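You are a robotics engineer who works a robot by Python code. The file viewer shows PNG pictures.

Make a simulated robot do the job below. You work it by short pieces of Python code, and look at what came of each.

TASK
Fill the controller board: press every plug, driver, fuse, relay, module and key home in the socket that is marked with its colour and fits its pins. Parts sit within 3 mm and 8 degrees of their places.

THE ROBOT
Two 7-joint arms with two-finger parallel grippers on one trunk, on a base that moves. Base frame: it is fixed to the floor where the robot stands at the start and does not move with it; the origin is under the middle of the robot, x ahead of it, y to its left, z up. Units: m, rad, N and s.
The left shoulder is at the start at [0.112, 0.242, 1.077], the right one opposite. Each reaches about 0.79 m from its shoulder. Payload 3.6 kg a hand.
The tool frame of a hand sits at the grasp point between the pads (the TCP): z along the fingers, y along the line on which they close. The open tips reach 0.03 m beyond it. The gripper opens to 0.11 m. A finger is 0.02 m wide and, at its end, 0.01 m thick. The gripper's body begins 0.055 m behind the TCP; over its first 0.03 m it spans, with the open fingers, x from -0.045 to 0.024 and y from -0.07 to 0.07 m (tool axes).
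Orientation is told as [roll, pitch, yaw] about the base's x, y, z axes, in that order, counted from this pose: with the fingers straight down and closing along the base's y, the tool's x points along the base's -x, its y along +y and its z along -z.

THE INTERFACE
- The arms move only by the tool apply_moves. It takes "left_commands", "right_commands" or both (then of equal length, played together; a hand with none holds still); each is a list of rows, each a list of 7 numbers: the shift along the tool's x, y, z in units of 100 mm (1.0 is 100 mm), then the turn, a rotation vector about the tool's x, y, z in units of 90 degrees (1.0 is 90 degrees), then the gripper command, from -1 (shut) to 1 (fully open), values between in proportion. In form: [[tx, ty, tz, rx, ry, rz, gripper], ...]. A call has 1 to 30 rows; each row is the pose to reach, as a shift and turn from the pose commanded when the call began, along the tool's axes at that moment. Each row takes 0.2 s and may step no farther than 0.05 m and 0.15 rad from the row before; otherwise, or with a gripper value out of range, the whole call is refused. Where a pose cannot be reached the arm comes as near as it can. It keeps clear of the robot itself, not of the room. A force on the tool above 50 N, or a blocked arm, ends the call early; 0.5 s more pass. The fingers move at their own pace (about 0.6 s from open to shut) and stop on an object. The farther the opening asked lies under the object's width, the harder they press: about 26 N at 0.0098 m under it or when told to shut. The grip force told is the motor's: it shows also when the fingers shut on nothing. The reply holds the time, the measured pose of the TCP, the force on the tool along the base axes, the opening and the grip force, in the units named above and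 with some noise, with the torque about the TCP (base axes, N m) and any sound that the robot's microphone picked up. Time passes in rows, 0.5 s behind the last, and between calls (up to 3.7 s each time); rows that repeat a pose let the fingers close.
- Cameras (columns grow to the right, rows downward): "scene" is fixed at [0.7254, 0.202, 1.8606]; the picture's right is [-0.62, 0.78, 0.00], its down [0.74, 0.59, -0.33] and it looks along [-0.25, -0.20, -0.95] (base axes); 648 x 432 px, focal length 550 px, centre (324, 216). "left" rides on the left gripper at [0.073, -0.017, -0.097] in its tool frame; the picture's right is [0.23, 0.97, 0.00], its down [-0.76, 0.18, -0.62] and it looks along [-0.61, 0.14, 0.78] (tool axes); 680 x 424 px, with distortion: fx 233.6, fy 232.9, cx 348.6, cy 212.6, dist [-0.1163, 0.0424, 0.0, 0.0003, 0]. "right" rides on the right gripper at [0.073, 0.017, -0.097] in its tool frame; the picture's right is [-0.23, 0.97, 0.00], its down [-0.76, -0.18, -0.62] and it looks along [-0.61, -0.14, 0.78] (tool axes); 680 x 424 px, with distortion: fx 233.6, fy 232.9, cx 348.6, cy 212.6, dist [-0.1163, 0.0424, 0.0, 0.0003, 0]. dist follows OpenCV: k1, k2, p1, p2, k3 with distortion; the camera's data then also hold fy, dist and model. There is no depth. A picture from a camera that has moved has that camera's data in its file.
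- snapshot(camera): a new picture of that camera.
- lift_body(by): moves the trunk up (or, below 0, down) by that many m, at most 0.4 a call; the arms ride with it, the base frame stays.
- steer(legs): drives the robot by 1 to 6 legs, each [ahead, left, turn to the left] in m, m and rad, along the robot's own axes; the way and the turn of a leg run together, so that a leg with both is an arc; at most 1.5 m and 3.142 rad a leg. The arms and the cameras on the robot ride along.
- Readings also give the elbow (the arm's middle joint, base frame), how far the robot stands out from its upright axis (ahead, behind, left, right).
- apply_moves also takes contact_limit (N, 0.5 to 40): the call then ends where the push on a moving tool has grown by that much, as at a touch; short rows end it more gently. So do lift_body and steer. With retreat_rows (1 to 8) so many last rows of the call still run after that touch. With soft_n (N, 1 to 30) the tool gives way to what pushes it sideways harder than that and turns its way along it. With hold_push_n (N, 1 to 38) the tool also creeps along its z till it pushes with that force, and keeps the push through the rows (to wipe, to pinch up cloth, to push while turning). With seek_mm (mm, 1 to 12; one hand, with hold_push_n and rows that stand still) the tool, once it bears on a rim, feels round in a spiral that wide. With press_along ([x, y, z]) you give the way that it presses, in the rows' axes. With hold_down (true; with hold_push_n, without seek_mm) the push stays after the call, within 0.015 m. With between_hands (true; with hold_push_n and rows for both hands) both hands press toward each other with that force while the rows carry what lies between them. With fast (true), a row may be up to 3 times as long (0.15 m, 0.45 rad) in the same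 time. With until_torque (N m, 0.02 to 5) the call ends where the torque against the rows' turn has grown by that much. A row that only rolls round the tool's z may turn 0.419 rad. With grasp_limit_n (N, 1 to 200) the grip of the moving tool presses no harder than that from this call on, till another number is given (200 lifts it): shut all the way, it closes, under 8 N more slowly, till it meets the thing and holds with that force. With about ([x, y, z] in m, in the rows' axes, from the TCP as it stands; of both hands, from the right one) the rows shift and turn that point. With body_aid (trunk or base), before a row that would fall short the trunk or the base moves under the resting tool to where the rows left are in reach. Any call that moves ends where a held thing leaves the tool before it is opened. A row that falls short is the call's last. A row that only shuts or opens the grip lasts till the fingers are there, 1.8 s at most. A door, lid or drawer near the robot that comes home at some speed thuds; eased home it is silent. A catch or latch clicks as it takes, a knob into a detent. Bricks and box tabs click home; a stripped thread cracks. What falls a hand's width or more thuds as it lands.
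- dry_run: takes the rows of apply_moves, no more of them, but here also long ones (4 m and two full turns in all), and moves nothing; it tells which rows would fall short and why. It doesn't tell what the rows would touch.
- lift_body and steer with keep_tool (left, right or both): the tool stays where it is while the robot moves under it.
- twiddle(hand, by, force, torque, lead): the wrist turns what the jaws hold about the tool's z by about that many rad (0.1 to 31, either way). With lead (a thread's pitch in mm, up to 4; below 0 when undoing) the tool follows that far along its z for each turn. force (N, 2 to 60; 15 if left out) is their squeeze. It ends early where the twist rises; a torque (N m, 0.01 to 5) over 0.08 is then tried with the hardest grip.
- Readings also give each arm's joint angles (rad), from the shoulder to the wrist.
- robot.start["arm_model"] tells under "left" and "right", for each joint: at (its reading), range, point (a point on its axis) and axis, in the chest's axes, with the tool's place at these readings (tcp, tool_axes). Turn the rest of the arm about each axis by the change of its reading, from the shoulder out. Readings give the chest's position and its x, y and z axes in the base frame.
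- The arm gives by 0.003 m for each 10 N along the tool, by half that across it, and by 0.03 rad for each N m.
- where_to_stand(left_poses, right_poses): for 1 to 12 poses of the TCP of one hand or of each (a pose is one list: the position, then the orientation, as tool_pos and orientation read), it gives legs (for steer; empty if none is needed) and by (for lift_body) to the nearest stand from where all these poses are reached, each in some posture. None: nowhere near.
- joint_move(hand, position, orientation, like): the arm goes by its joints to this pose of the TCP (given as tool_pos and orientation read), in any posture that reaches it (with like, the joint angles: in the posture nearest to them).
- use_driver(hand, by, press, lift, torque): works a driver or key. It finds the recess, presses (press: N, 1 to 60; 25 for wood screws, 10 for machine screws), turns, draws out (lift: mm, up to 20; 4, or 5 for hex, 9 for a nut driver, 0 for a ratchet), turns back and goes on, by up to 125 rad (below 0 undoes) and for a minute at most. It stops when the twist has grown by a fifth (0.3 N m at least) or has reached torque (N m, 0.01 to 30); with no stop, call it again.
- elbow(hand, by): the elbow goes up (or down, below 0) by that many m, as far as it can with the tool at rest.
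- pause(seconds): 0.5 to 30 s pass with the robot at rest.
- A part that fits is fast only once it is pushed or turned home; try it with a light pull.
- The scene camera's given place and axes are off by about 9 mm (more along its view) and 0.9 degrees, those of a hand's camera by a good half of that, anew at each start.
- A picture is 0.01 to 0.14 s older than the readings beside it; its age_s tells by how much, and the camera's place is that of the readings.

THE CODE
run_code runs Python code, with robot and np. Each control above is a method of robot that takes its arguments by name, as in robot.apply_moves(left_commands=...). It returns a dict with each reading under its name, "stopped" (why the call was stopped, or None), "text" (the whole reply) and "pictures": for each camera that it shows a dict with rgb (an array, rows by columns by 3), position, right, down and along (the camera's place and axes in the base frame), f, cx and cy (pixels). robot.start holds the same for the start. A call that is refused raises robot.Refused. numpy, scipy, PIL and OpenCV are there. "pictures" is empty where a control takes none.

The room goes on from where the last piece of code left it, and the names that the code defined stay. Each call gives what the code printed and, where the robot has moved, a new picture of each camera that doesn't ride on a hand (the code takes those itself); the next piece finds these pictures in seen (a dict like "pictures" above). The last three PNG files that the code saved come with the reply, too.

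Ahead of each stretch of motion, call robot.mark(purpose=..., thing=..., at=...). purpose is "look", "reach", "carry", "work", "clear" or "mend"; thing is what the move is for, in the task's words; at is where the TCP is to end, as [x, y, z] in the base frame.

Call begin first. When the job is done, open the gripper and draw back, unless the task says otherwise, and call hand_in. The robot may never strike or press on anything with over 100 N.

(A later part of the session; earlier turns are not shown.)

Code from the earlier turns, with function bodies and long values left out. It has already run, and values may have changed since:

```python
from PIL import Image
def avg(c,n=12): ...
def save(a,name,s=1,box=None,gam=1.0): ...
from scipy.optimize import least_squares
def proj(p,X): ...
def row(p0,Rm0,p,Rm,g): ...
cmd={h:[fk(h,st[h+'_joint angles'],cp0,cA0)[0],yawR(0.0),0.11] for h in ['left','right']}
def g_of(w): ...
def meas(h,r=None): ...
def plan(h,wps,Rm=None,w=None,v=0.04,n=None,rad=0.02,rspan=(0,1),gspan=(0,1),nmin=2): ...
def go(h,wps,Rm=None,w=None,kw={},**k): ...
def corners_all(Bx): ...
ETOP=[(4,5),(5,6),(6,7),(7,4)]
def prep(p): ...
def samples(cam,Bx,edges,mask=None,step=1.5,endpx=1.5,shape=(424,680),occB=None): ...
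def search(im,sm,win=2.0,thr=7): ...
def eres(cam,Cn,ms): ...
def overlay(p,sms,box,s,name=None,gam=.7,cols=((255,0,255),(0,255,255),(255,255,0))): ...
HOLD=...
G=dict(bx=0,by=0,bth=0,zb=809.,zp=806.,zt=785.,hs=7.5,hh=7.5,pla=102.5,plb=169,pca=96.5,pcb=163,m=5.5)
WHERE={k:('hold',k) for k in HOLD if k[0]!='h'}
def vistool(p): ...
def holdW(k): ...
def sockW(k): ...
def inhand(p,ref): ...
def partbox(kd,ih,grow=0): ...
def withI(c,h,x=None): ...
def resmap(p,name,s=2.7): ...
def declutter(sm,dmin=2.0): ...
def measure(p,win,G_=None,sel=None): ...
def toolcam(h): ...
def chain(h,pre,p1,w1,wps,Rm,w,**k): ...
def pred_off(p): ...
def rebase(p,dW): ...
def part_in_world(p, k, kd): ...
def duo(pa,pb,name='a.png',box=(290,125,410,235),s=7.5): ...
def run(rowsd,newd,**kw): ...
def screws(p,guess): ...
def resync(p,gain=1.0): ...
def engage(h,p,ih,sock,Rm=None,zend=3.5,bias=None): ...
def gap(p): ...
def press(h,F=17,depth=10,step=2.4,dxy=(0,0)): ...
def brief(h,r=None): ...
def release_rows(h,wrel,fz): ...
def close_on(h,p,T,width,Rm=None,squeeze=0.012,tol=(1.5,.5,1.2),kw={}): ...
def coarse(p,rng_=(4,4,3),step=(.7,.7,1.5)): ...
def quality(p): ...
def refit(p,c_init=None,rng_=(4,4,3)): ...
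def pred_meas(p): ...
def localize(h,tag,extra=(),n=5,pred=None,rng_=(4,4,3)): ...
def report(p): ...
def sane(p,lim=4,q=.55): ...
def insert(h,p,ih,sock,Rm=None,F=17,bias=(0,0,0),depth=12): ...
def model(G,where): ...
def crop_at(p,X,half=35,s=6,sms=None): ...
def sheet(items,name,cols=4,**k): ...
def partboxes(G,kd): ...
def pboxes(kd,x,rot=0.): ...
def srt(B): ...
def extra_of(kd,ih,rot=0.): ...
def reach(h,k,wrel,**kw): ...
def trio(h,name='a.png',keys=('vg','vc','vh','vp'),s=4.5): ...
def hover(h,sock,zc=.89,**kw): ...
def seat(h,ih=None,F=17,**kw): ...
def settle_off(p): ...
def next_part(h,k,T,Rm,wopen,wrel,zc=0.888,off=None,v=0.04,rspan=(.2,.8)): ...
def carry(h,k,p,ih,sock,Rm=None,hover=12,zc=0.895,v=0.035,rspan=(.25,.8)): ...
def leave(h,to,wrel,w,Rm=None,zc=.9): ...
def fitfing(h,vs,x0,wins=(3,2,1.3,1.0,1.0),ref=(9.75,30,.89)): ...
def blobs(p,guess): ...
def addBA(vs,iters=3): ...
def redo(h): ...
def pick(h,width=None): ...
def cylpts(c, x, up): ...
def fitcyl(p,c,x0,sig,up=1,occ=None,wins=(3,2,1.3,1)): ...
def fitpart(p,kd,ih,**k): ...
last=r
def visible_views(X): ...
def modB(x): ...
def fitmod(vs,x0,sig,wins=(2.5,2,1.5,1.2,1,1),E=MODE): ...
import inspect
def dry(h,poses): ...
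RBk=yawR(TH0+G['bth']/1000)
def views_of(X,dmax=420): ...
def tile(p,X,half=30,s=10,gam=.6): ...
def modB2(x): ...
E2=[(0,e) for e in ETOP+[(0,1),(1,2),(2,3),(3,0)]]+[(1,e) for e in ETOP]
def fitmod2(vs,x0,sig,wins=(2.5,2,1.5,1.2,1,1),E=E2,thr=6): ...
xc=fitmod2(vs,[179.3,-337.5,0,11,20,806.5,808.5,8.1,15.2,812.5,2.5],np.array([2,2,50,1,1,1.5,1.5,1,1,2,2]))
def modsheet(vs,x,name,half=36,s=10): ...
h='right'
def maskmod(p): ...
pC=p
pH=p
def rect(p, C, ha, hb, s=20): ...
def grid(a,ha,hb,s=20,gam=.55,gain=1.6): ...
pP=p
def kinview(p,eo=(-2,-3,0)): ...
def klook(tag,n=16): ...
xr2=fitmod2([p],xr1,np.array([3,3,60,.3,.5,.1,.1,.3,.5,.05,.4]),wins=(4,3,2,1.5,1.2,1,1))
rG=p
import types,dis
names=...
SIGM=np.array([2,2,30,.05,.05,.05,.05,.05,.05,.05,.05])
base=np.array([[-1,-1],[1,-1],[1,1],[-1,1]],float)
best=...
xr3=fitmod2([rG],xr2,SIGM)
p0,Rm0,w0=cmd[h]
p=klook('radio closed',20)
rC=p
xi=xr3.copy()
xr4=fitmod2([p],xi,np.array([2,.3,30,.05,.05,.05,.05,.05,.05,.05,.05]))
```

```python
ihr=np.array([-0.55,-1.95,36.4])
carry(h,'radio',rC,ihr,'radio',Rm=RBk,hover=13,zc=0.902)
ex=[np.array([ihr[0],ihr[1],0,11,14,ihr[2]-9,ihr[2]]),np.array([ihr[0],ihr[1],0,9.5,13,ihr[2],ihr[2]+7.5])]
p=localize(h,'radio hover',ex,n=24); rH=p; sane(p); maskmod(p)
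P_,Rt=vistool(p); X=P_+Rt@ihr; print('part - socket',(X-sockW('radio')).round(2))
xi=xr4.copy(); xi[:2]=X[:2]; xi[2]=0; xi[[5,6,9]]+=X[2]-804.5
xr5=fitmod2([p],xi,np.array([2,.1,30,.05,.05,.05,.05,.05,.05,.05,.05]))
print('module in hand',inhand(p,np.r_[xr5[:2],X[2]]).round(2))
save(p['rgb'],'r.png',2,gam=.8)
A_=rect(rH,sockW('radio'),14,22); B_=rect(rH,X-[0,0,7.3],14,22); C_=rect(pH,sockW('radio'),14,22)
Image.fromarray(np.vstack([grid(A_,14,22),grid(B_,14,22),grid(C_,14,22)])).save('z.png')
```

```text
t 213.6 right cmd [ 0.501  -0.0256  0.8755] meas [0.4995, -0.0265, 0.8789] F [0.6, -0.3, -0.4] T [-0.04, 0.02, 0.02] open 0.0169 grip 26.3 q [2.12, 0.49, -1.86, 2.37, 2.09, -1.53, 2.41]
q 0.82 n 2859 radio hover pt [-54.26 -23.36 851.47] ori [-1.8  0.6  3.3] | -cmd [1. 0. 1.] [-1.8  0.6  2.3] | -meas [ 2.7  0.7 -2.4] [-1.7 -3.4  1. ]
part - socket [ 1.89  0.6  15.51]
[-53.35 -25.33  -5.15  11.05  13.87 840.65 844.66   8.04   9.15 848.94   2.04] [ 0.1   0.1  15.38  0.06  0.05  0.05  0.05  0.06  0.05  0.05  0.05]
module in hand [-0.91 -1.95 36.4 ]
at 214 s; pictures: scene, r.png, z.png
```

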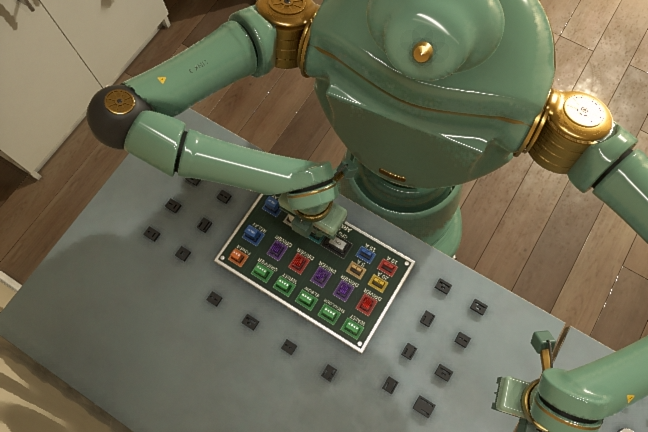

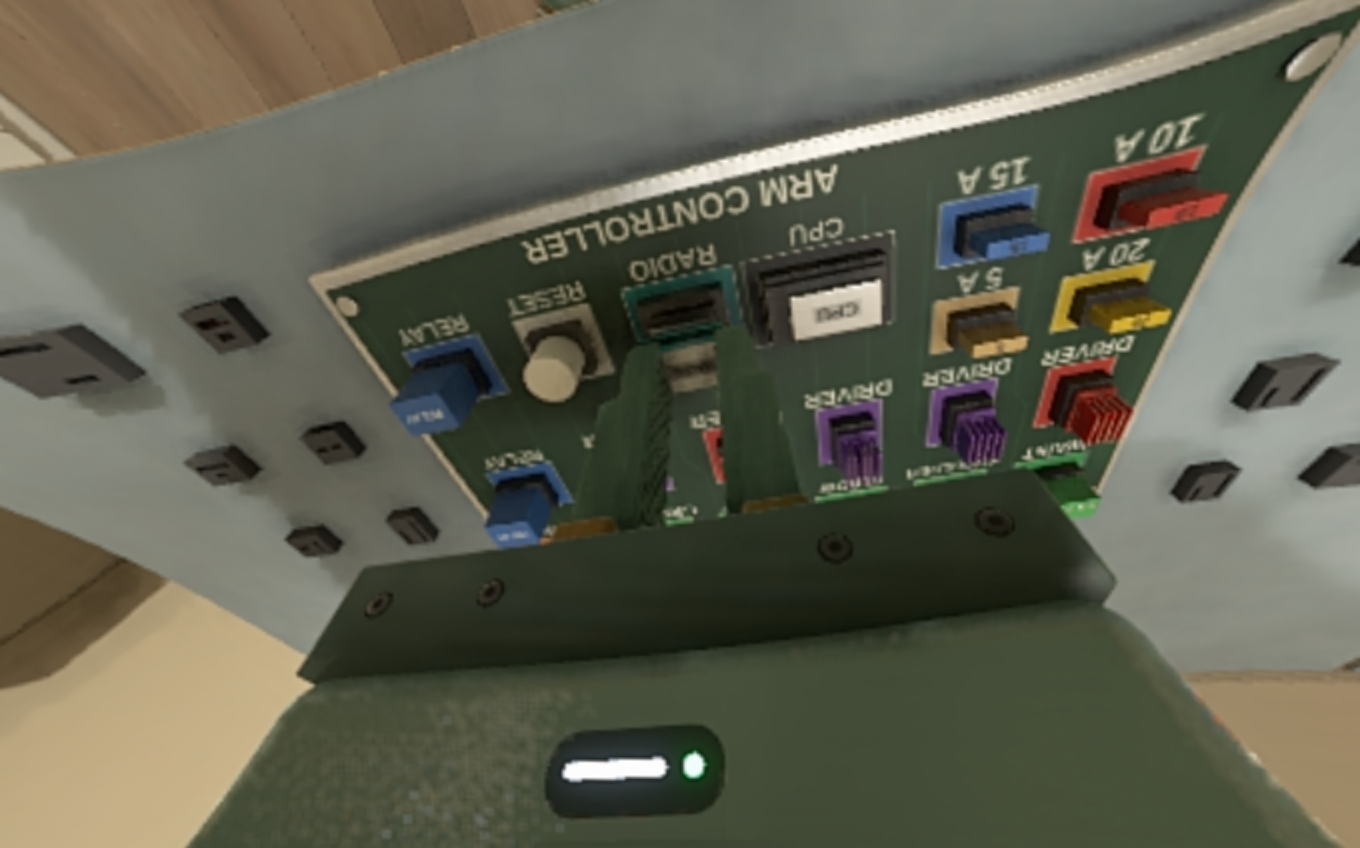

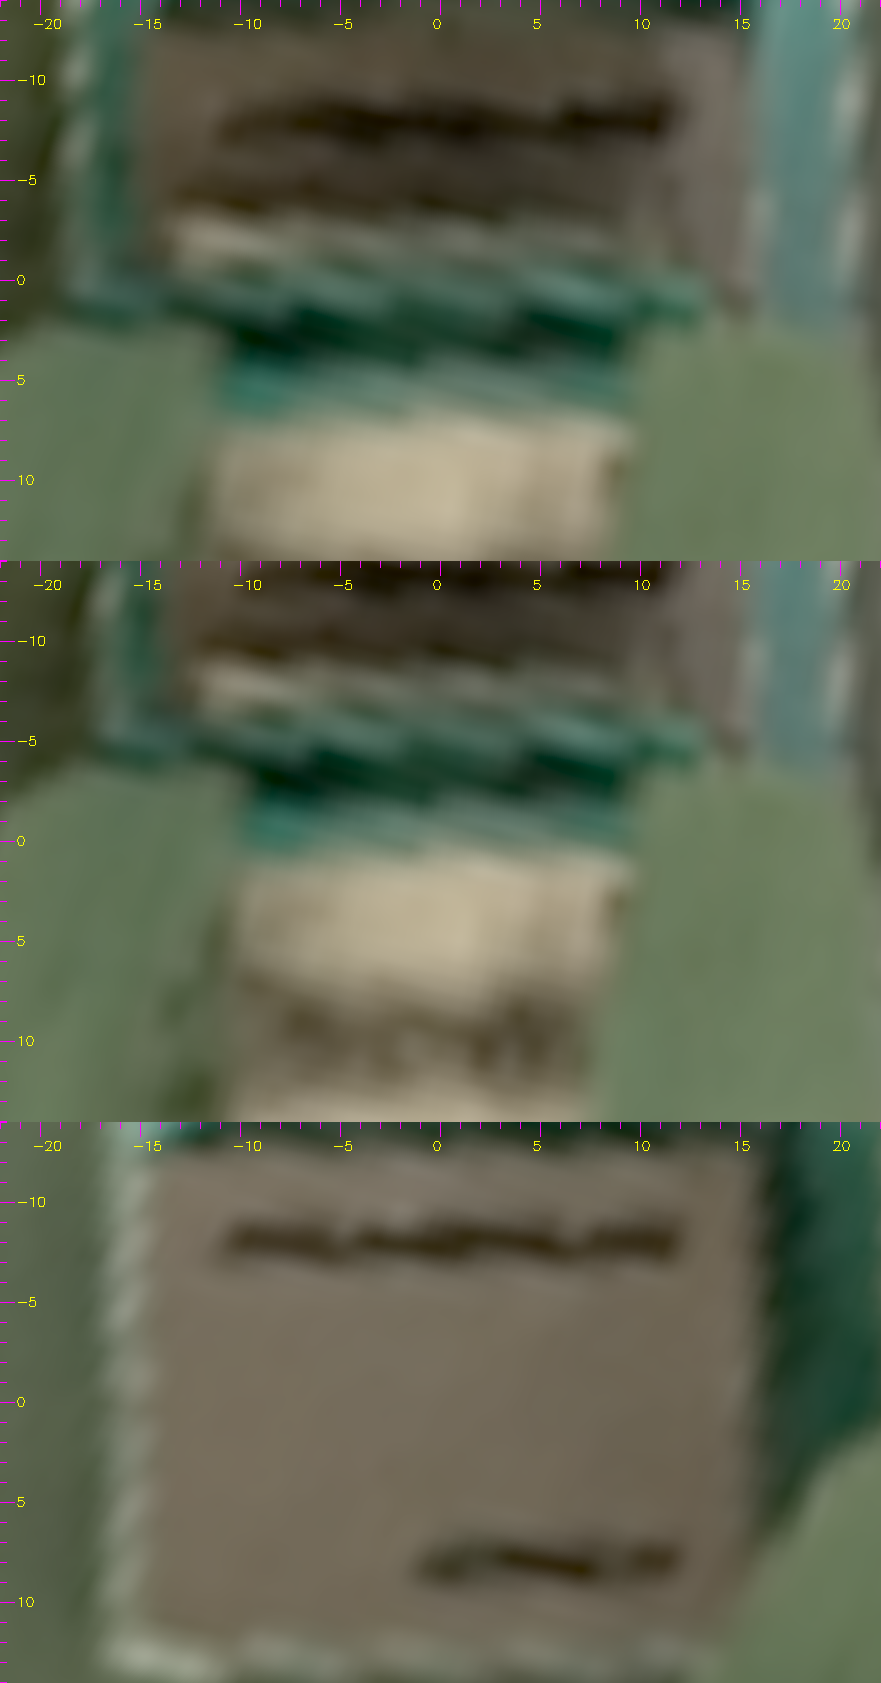

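```python
resync(rH,.6)
ihr=np.array([-0.8,-2.15,36.4])
ok=insert(h,rH,ihr,'radio',RBk,F=17,bias=(0.05,.3,0))
p=localize(h,'radio pressed',ex,n=16); rP=p; d_=gap(p); print('snap',ok); maskmod(p)
P_,Rt=vistool(p); X=P_+Rt@ihr
xi=xr4.copy(); xi[:2]=X[:2]; xi[2]=0; xi[[5,6,9]]+=X[2]-804.5
xr6=fitmod2([p],xi,np.array([2,.1,30,.05,.05,.05,.05,.05,.05,.05,.05]))
print('module in hand',inhand(p,np.r_[xr6[:2],X[2]]).round(2))
uv=proj(p['c'],X).round().astype(int)
save(p['rgb'],'z2.png',8,box=(uv[0]-50,uv[1]-55,uv[0]+130,uv[1]+35),gam=.6)
```

```text
radio hover pt [-54.26 -23.36 851.47] ori [-1.8  0.6  3.3] | -cmd [1. 0. 1.] [-0.7  0.2  0.9] | -meas [ 2.7  0.7 -2.4] [-1.7 -3.4  1. ]
t 216.6 right cmd [ 0.499  -0.026   0.8459] meas [0.4978, -0.0266, 0.8633] F [-0.8, -0.4, 3.2] T [-0.04, 0.03, -0.03] open 0.0169 grip 25.6 q [2.08, 0.48, -1.88, 2.37, 2.04, -1.52, 2.42]
    ['heard: snap', 'stopped in row 13 (right hand): the force on the tool changed by as much as was asked; the commanded pose now ']
q 0.80 n 2728 radio pressed pt [-56.56 -23.29 836.82] ori [-2.1  1.9  3.6] | -cmd [0.8 0.2 1.9] [-2.1  1.8  2.6] | -meas [ 2.1  0.7 -1.5] [-2.1 -2.2  1.3]
   part - socket [-0.18  0.47  0.87]
snap True
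[-55.61 -25.46  23.79  11.05  13.87 826.   830.01   8.04   9.15 834.29   2.04] [ 0.13  0.1  21.65  0.06  0.05  0.05  0.05  0.06  0.05  0.05  0.05]
module in hand [-0.96 -2.15 36.4 ]
at 217 s; pictures: scene, z2.png
```

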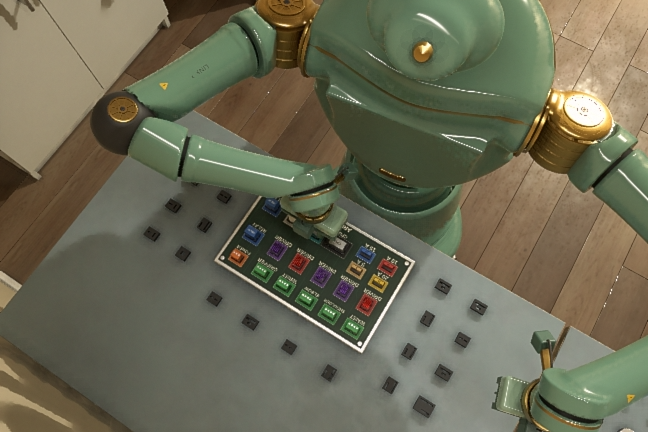

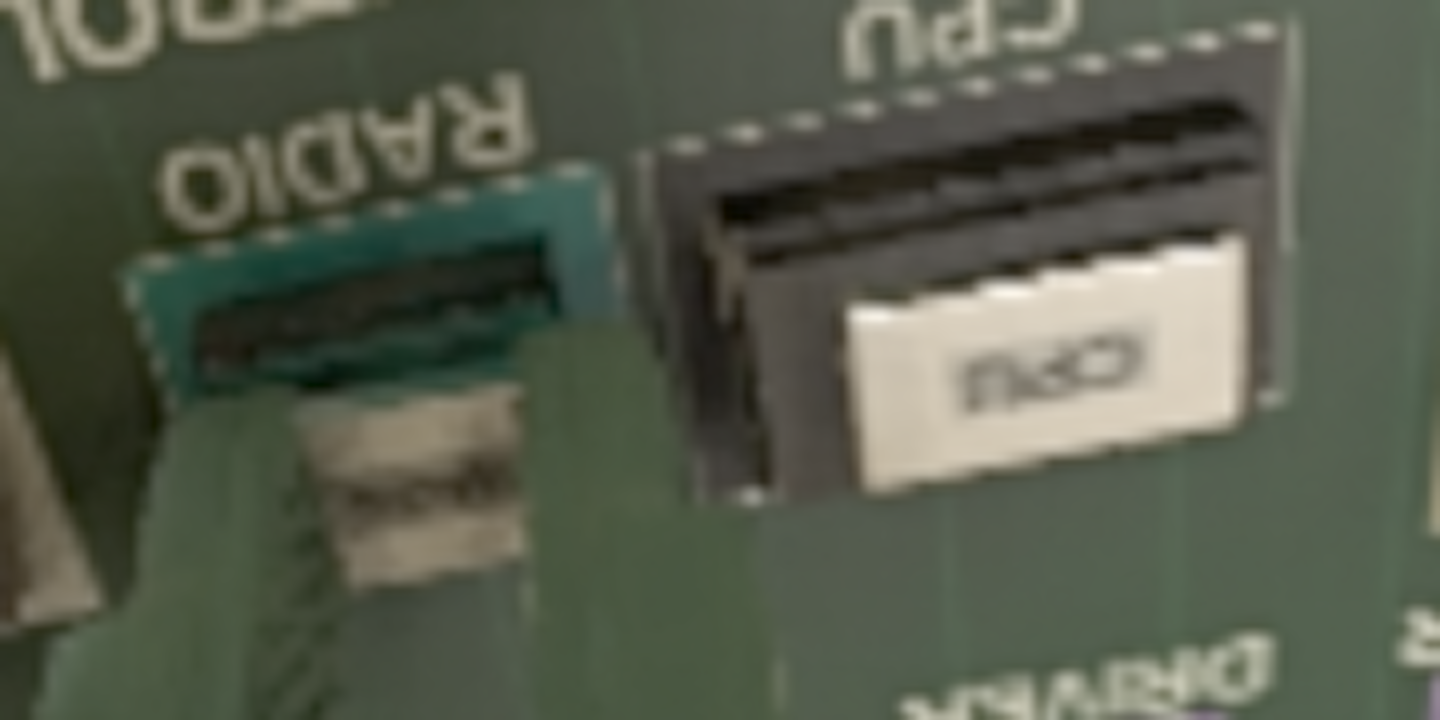

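```python
WHERE['radio']=('sock','radio'); settle_off(rP)
to=np.array([0.52,-0.27,0.95])
print(dry(h,[(np.r_[cmd[h][0][:2],.91],RBk),(to,RBk)]))
leave(h,to,0.027,0.08,RBk,zc=0.91)
p=localize(h,'final',n=24); fR=p
sc=avg('scene',24); save(sc['rgb'],'sc.png',6,box=(205,170,425,360),gam=.75)
save(p['rgb'],'r.png',4,box=(340,20,680,300),gam=.75)
L_=avg('left',24); save(L_['rgb'],'l.png',2,gam=.75)
```

```text
right hand would fall short: row 2 (row 2: joint 4 at its end (1 is at the shoulder); short by 0.175 m and 0.0 rad; the last pose is in reach with the trunk moved by -0.1 m; with body_aid the robot looks for a place from which the rows are in reach)
t 218.5 right cmd [ 0.52 -0.27  0.95] meas [0.5071, -0.0994, 0.9245] F [-0.1, 0.4, -0.1] T [-0.02, 0.03, 0.01] open 0.0581 grip 0.0 q [2.28, 0.8, -1.85, 2.51, 2.28, -1.61, 2.26]
q 0.79 n 2955 final pt [-56.43 -96.51 898.61] ori [2.8 0.7 2.8] | -cmd [  8.7 171.8 -26.4] [2.8 0.7 1.8] | -meas [ 1.5  0.8 -0.9] [ 1.8 -2.3  0.4]
at 219 s; pictures: scene, sc.png, r.png, l.png
```

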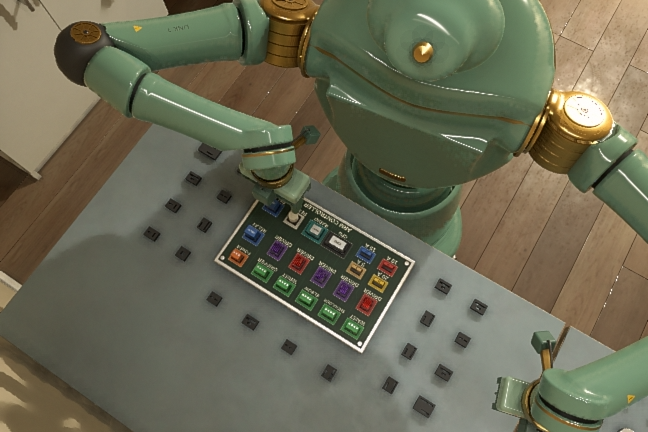

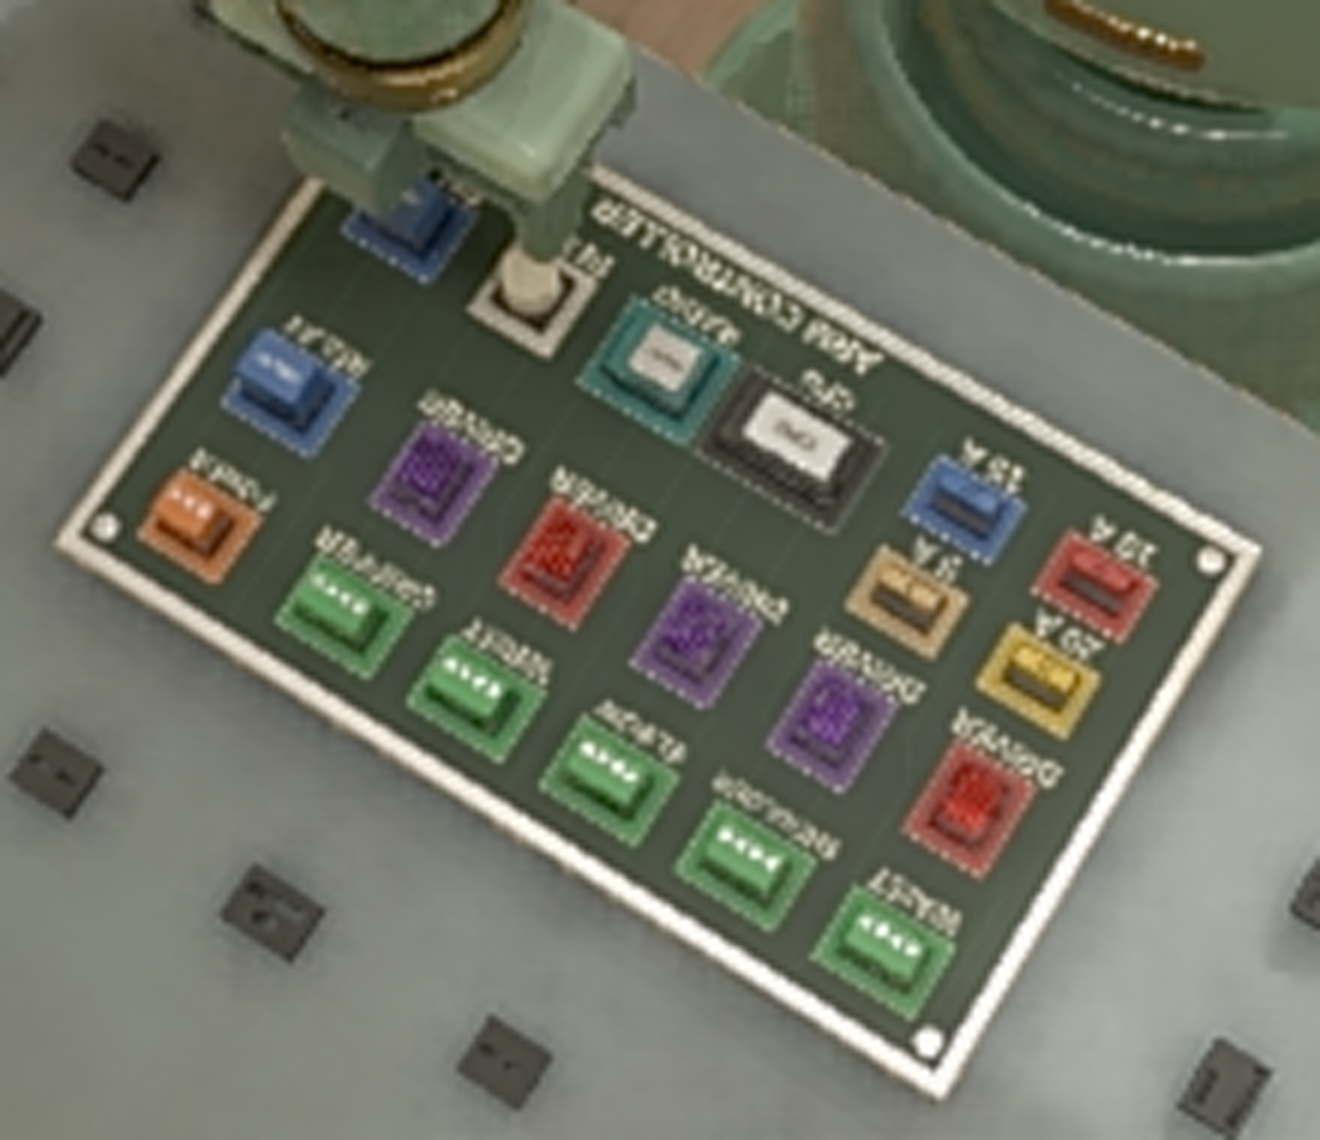

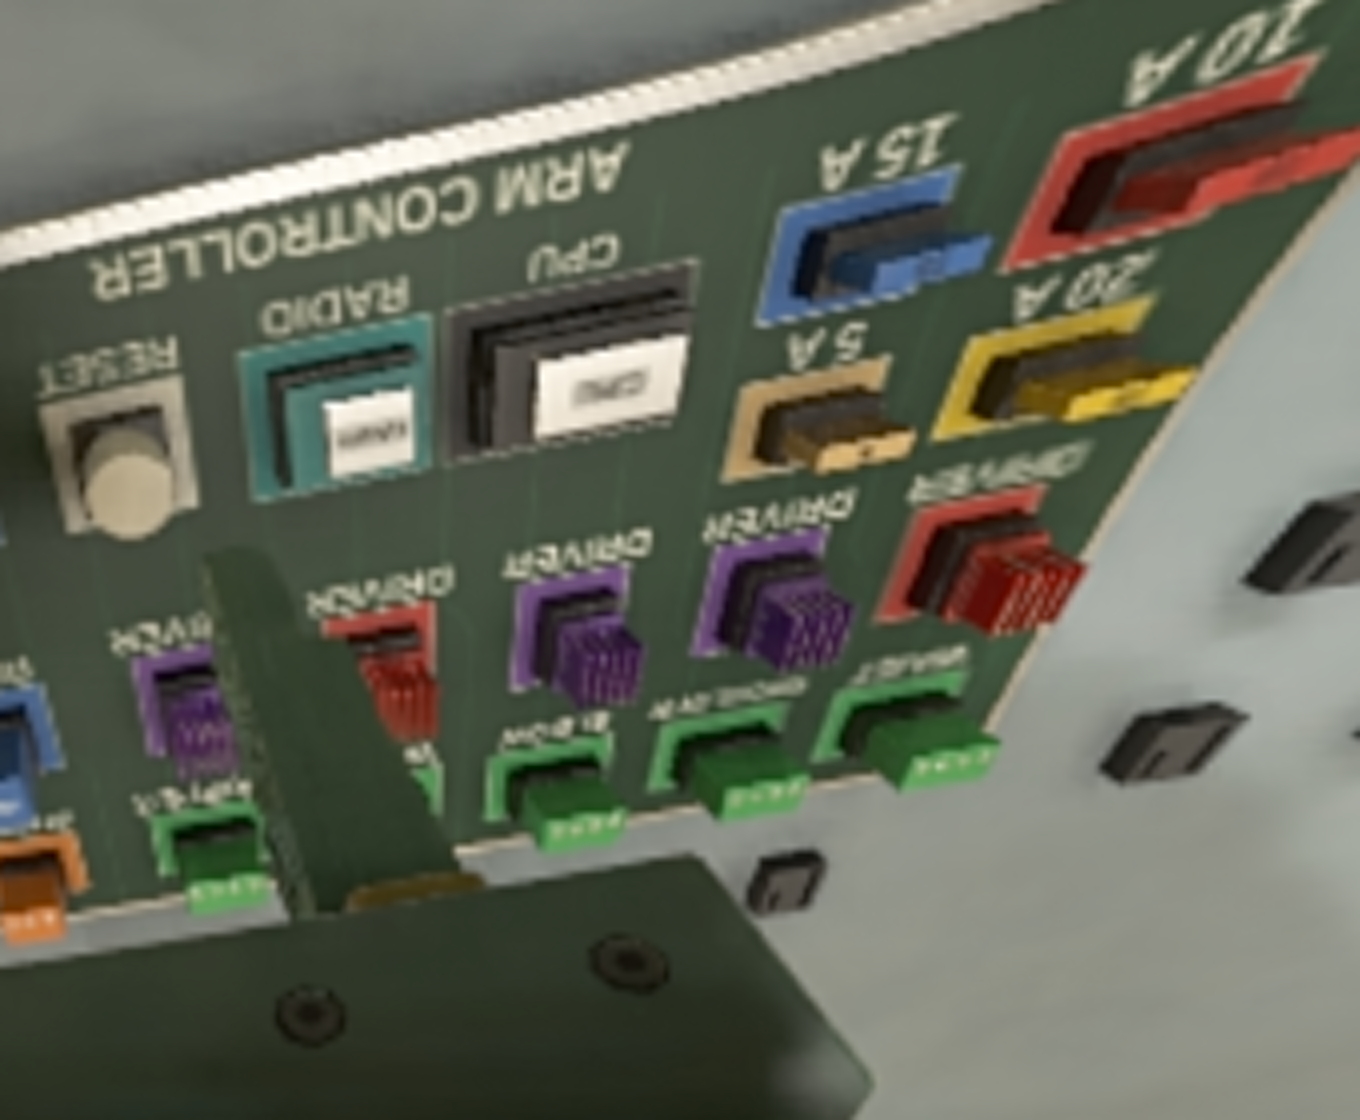

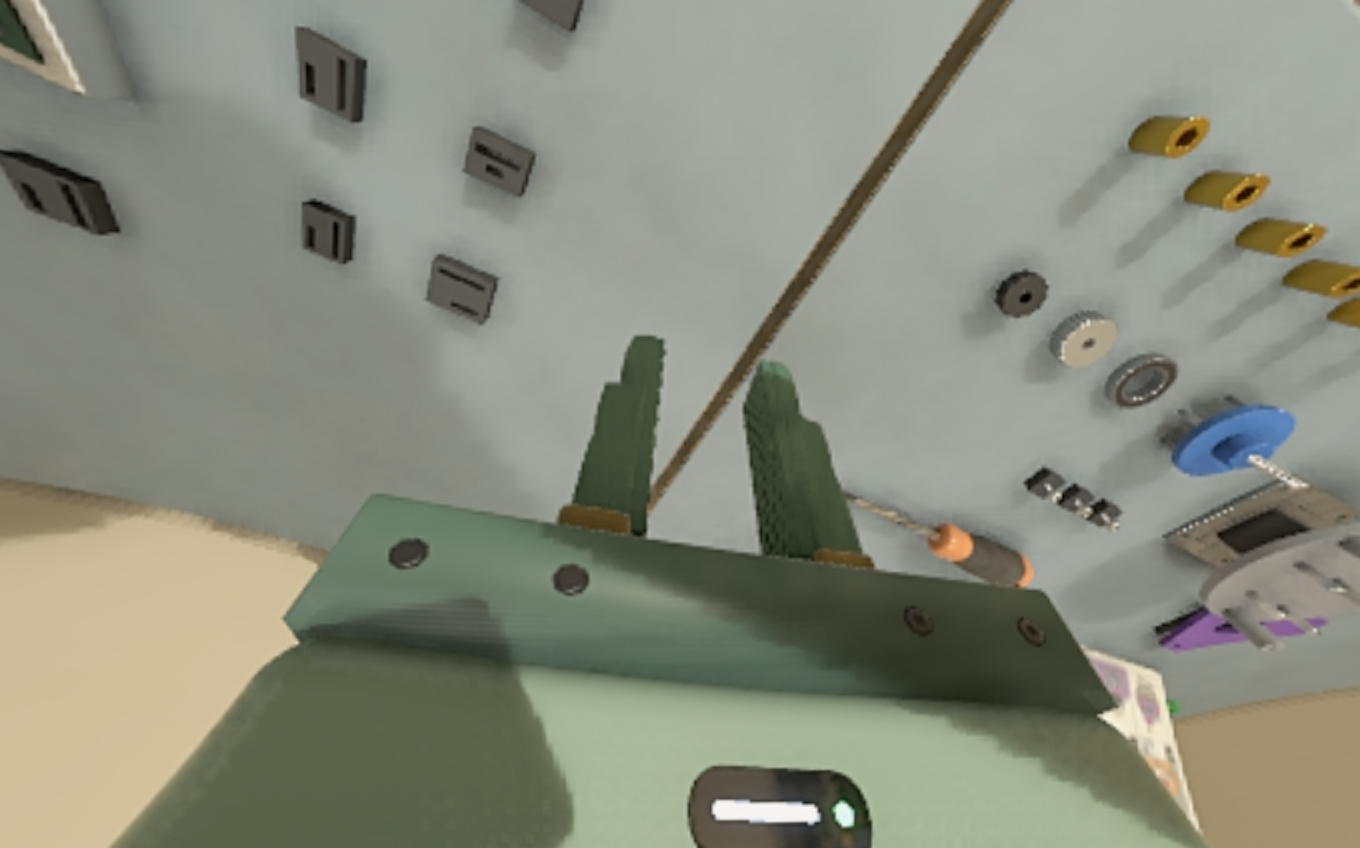

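```python
print([l for l in last['text'].split('\n') if not l.startswith(('left','chest'))])
def seatfit(k,vs):
    kd=HOLD[k][0] if k in HOLD else k; C0=sockW(WHERE[k][1]); th=G['bth']/1000
    if kd in('cpu','radio'):
        x_=(xc if kd=='cpu' else xr2); bx=lambda x:np.array([[C0[0]+x[0],C0[1]+x[1]+2.0,th,x_[7],x_[8],C0[2]+x[2]+4.6,C0[2]+x[2]+8.9]]); E=[(0,e) for e in ETOP]
    elif kd=='key': return None
    else:
        pb=partboxes(G,kd); E=[(i,e) for i,b in enumerate(pb) for e in b[4]]
        bx=lambda x:np.array([[C0[0]+x[0],C0[1]+x[1],th,a,b,C0[2]+x[2]+z0,C0[2]+x[2]+z1] for a,b,z0,z1,_ in pb])
    x=np.zeros(3)
    for win in(3,2,1.3,1):
        use=[];M=[]
        for p in vs:
            try:
                sm=declutter(samples(p['c'],bx(x),E,p['mask'],step=1.,shape=p['rgb'].shape),1.7); m_=search(prep(p),sm,win,6)
                if len(m_['m'])>8: use.append(p); M.append(m_)
            except Exception: pass
        if not use: return None
        s_=least_squares(lambda x:np.r_[np.concatenate([eres(p['c'],corners_all(bx(x)),m) for p,m in zip(use,M)])/.35/2,x/[.25,.25,5]],x,loss='cauchy'); x=s_.x
    return x.round(2),len(use)
for k in WHERE: print(k,WHERE[k][1],seatfit(k,[fR,rP,rH]))
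pm,Rm_=meas('right'); cmd['right']=[pm.copy(),RBk,last['right_opening']]
for to in([0.64,-0.27,0.96],[0.67,-0.29,0.96]):
    rows,new=plan('right',[np.array(to)],RBk,0.08); print(to,robot.dry_run(right_commands=[[float(x) for x in q] for q in rows])['text'])
```

```text
['t: 218.5', 'right_tool_pos: [0.5071, -0.0994, 0.9245]', 'right_orientation: [0.001, 0.003, 0.12]', 'right_contact_force: [-0.1, 0.4, -0.1]', 'right_ft_torque: [-0.02, 0.03, 0.01]', 'right_opening: 0.0581', 'right_grip_force: 0.0', 'right_joint angles: [2.285, 0.799, -1.85, 2.513, 2.283, -1.614, 2.262]', 'right_elbow: [0.569, -0.3771, 1.172]', 'right hand out of reach, approached as far as the arm can: row 6 (row 6: joint 4 at its end (1 is at the shoulder); short by 0.01 m and 0.0 rad)', "right joints allow a turn about the tool's z of: [1.396, -6.109]", 'trunk travel left (down, up): [-0.193, 0.57]', 'robot x, y, heading: [0.1379, -0.0286, 0.257]', 'stands out: [0.56, 0.303, 0.575, 0.514]', 'stops so far: 1, the hardest at 66 N']
g1 waist (array([ 0.02, -0.07,  0.32]), 3)
g2 shoulder (array([-0.1 ,  0.15, -0.08]), 1)
g3 elbow (array([ 0.04, -0.88, -0.56]), 1)
g4 wrist None
g5 gripper (array([-0.02, -0.  , -1.19]), 1)
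or power (array([-0.  ,  0.  , -0.23]), 1)
p1 d3 (array([ 0.22, -0.15,  0.75]), 3)
r1 d1 (array([0.45, 0.08, 0.23]), 3)
r2 d4 (array([-0.04,  0.09,  1.13]), 1)
p2 d2 (array([0.32, 0.04, 0.24]), 3)
p3 d5 None
b1 rel2 (array([ 0.03, -0.25, -0.11]), 3)
b2 rel1 (array([ 0.02, -0.13, -0.17]), 3)
fb f15 (array([-0.11,  0.07,  0.11]), 3)
fy f20 (array([0.02, 0.16, 0.11]), 3)
ft f5 (array([-0.04, -0.31,  0.09]), 3)
fr f10 (array([-0.12, -0.01, -0.06]), 3)
key reset None
cpu cpu (array([-0.09, -0.27,  0.04]), 3)
radio radio (array([ 2.  ,  2.05, -5.16]), 1)
[0.64, -0.27, 0.96] every row is in reach
[0.67, -0.29, 0.96] every row is in reach
at 219 s; pictures: scene
```

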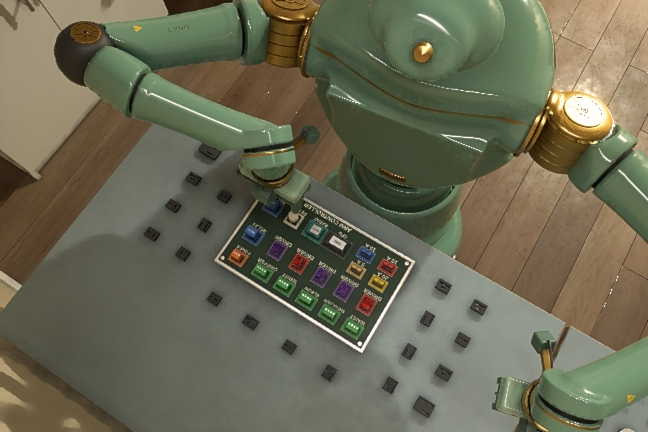

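```python
maskmod(fR)
res={}
for k,x_ in(('radio',xr2),('cpu',xc)):
    C0=sockW(k); xi=x_.copy(); xi[:2]=C0[:2]+[0,.3*(k=='radio')]; xi[2]=1; xi[[5,6,9]]+=C0[2]-804.5
    res[k]=xi
    fitmod2([fR],xi,np.array([.15,.15,10,.05,.05,.3,.3,.05,.05,3,.05]),wins=(1.3,1,1),E=[(1,e) for e in ETOP])
    print(k,'seated cap top would be',xi[9].round(2))
sms=[samples(fR['c'],modB2(res[k]),E2,None,step=1.,endpx=0,shape=fR['rgb'].shape) for k in res]
Image.fromarray(overlay(fR,sms,(390,78,525,153),10)).save('z.png')
Bx,E,N=model(G,WHERE); sm=samples(fR['c'],Bx,[e for e in E if N[e[0]][0]=='P'],None,step=1.5,endpx=0,shape=fR['rgb'].shape)
Image.fromarray(overlay(fR,[sm],(250,160,600,275),5)).save('z2.png')
```

```text
[-55.63 -25.44   0.83  11.08  13.87 825.11 829.16   8.01   8.6  833.53   2.05] [0.16 0.19 8.92 0.05 0.05 0.3  0.3  0.05 0.11 0.51 0.05]
radio seated cap top would be 833.44
[-55.54  24.45   0.61  10.63  19.73 825.11 829.16   8.    15.03 833.13   1.93] [0.12 0.14 6.84 0.05 0.05 0.3  0.3  0.08 0.05 0.28 0.05]
cpu seated cap top would be 833.46
at 219 s; pictures: z.png, z2.png
```

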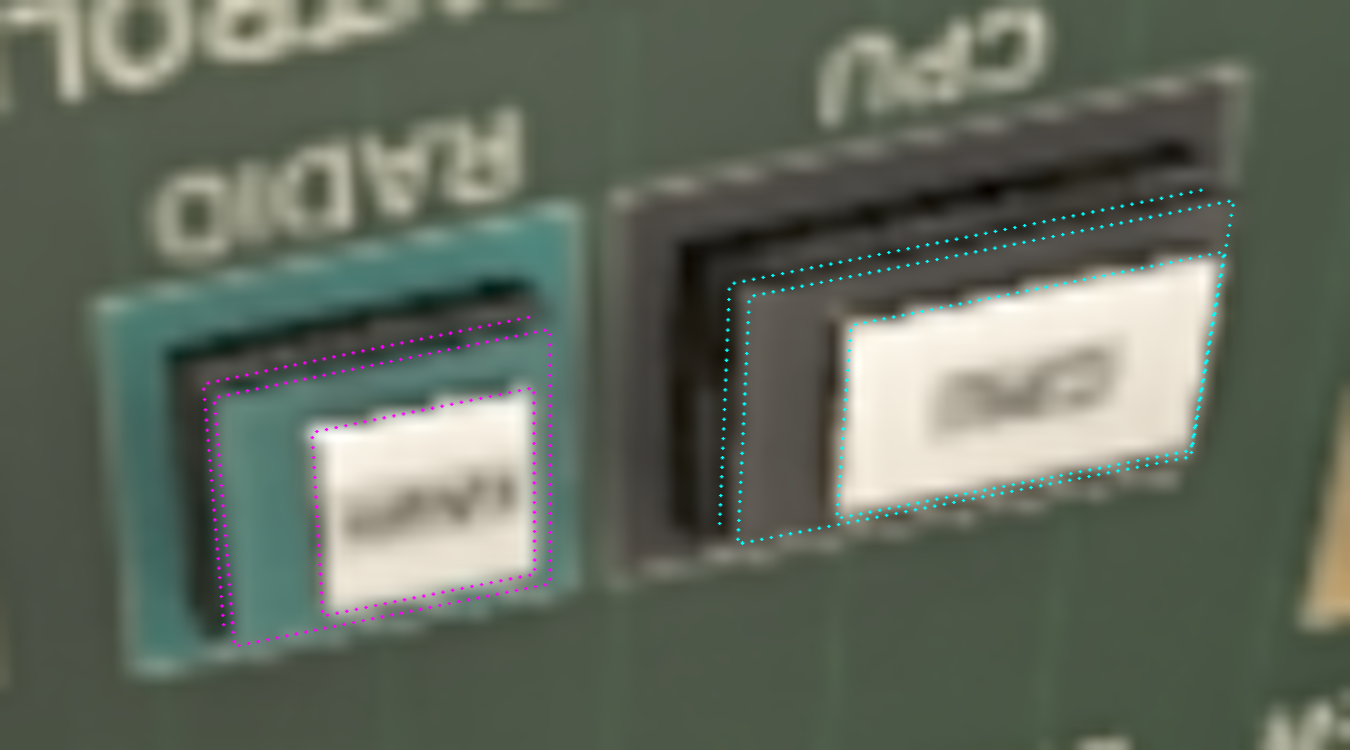

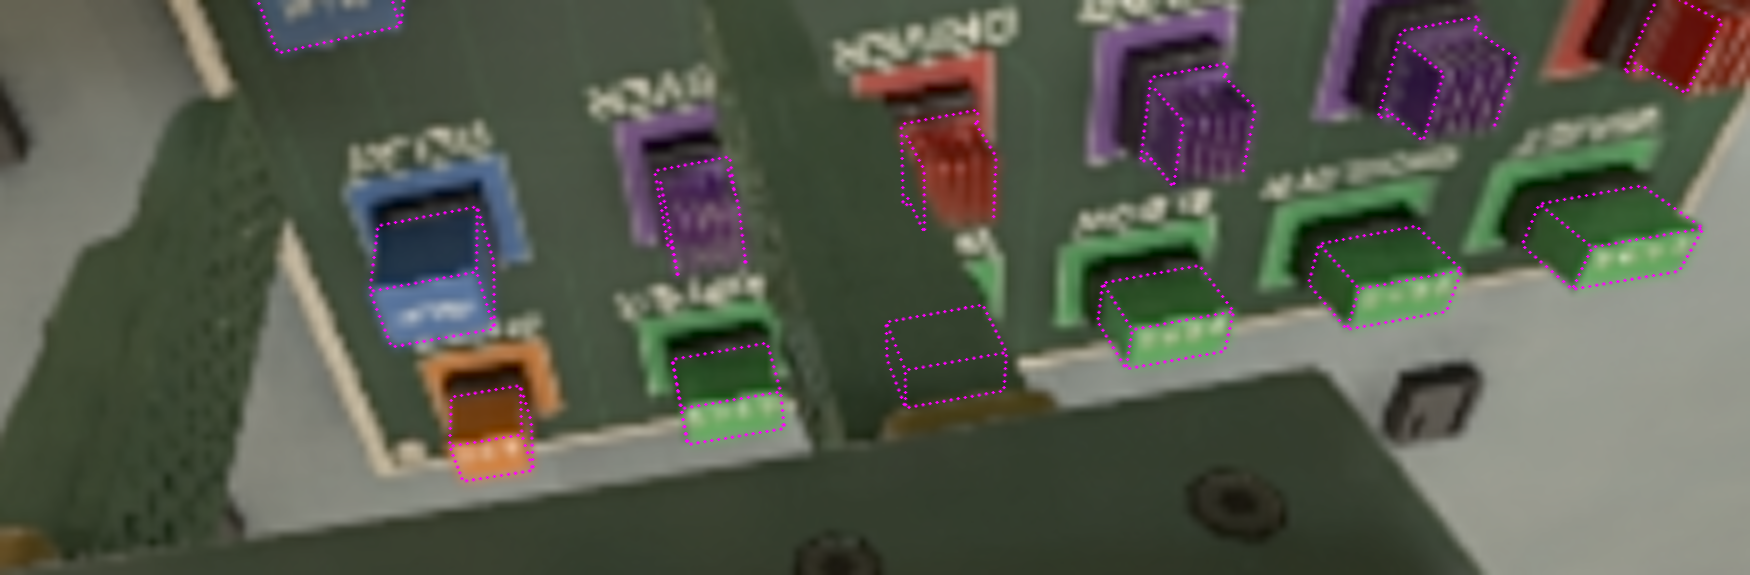

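```python
to=np.array([0.64,-0.27,0.96])
robot.mark(purpose='clear',thing='controller board',at=[float(x) for x in to])
go('right',[to],RBk,0.08,v=.04)
sc=avg('scene',24); save(sc['rgb'],'sc.png',6,box=(205,170,425,360),gam=.75)
print([l for l in last['text'].split('\n') if l.startswith(('stops','heard','right hand'))])
```

```text
t 220.9 right cmd [ 0.64 -0.27  0.96] meas [0.6374, -0.2712, 0.9593] F [0.9, 0.0, -0.8] T [0.03, -0.02, -0.03] open 0.0803 grip 0.1 q [2.36, 1.35, -1.88, 2.14, 2.48, -2.08, 1.62]
['stops so far: 1, the hardest at 66 N']
at 221 s; pictures: scene, sc.png
```

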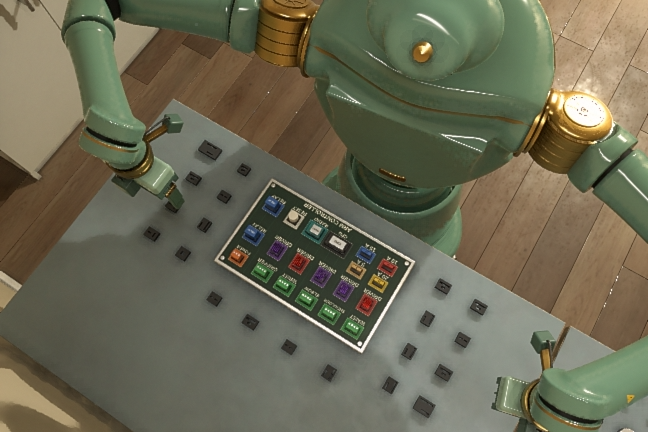

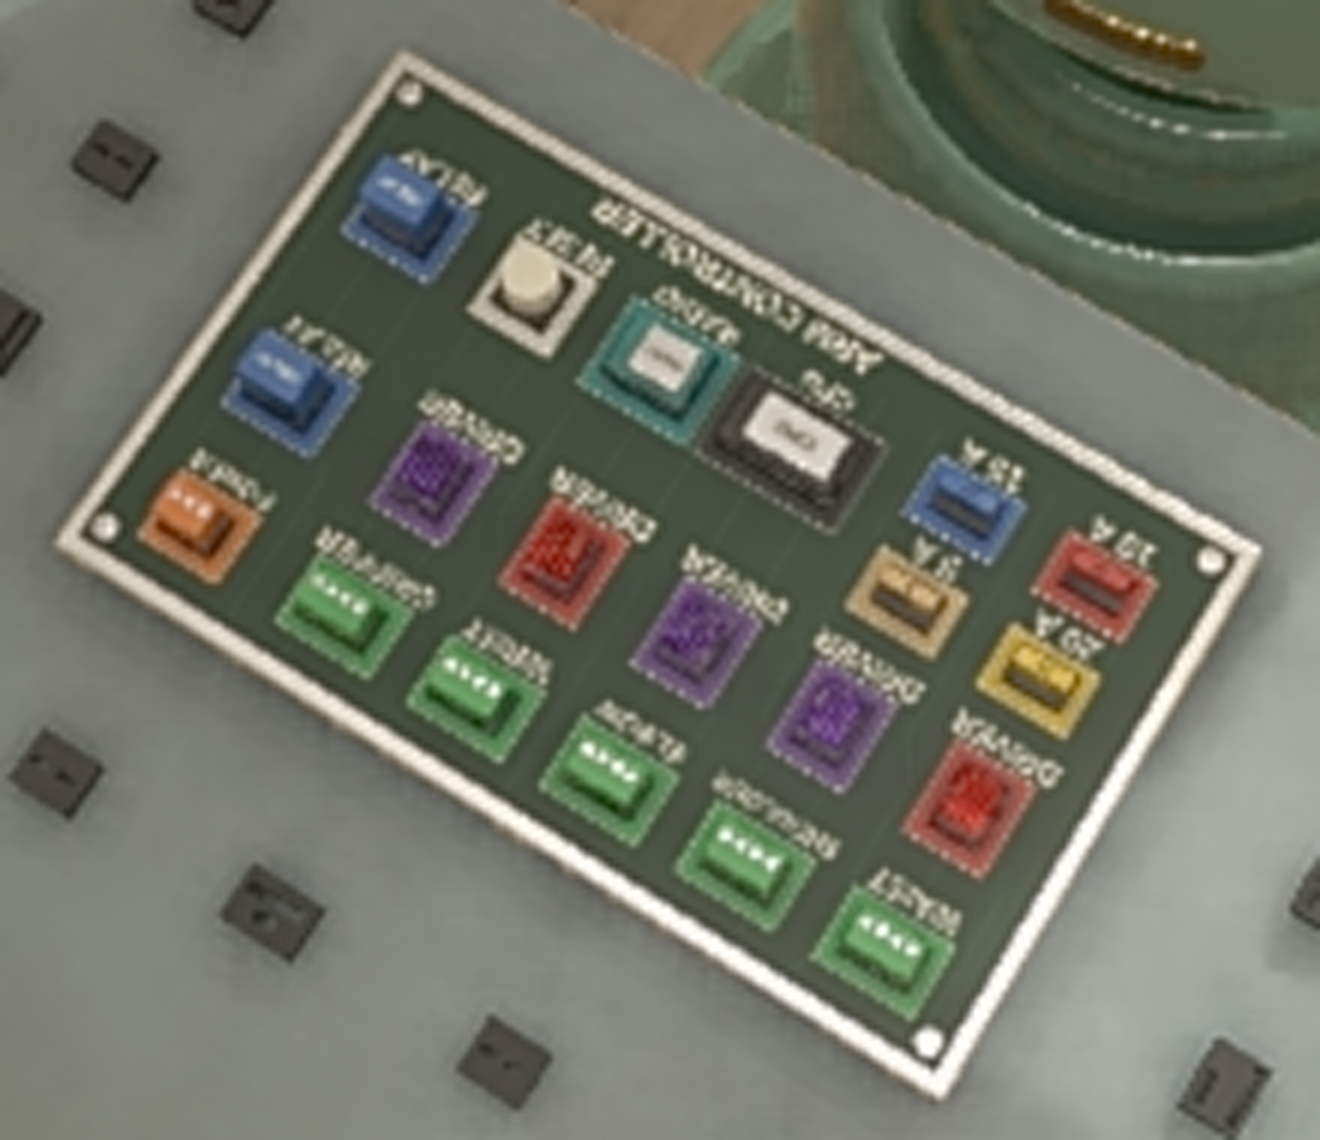

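Request:
hand_in()

```text
Handed in.
```

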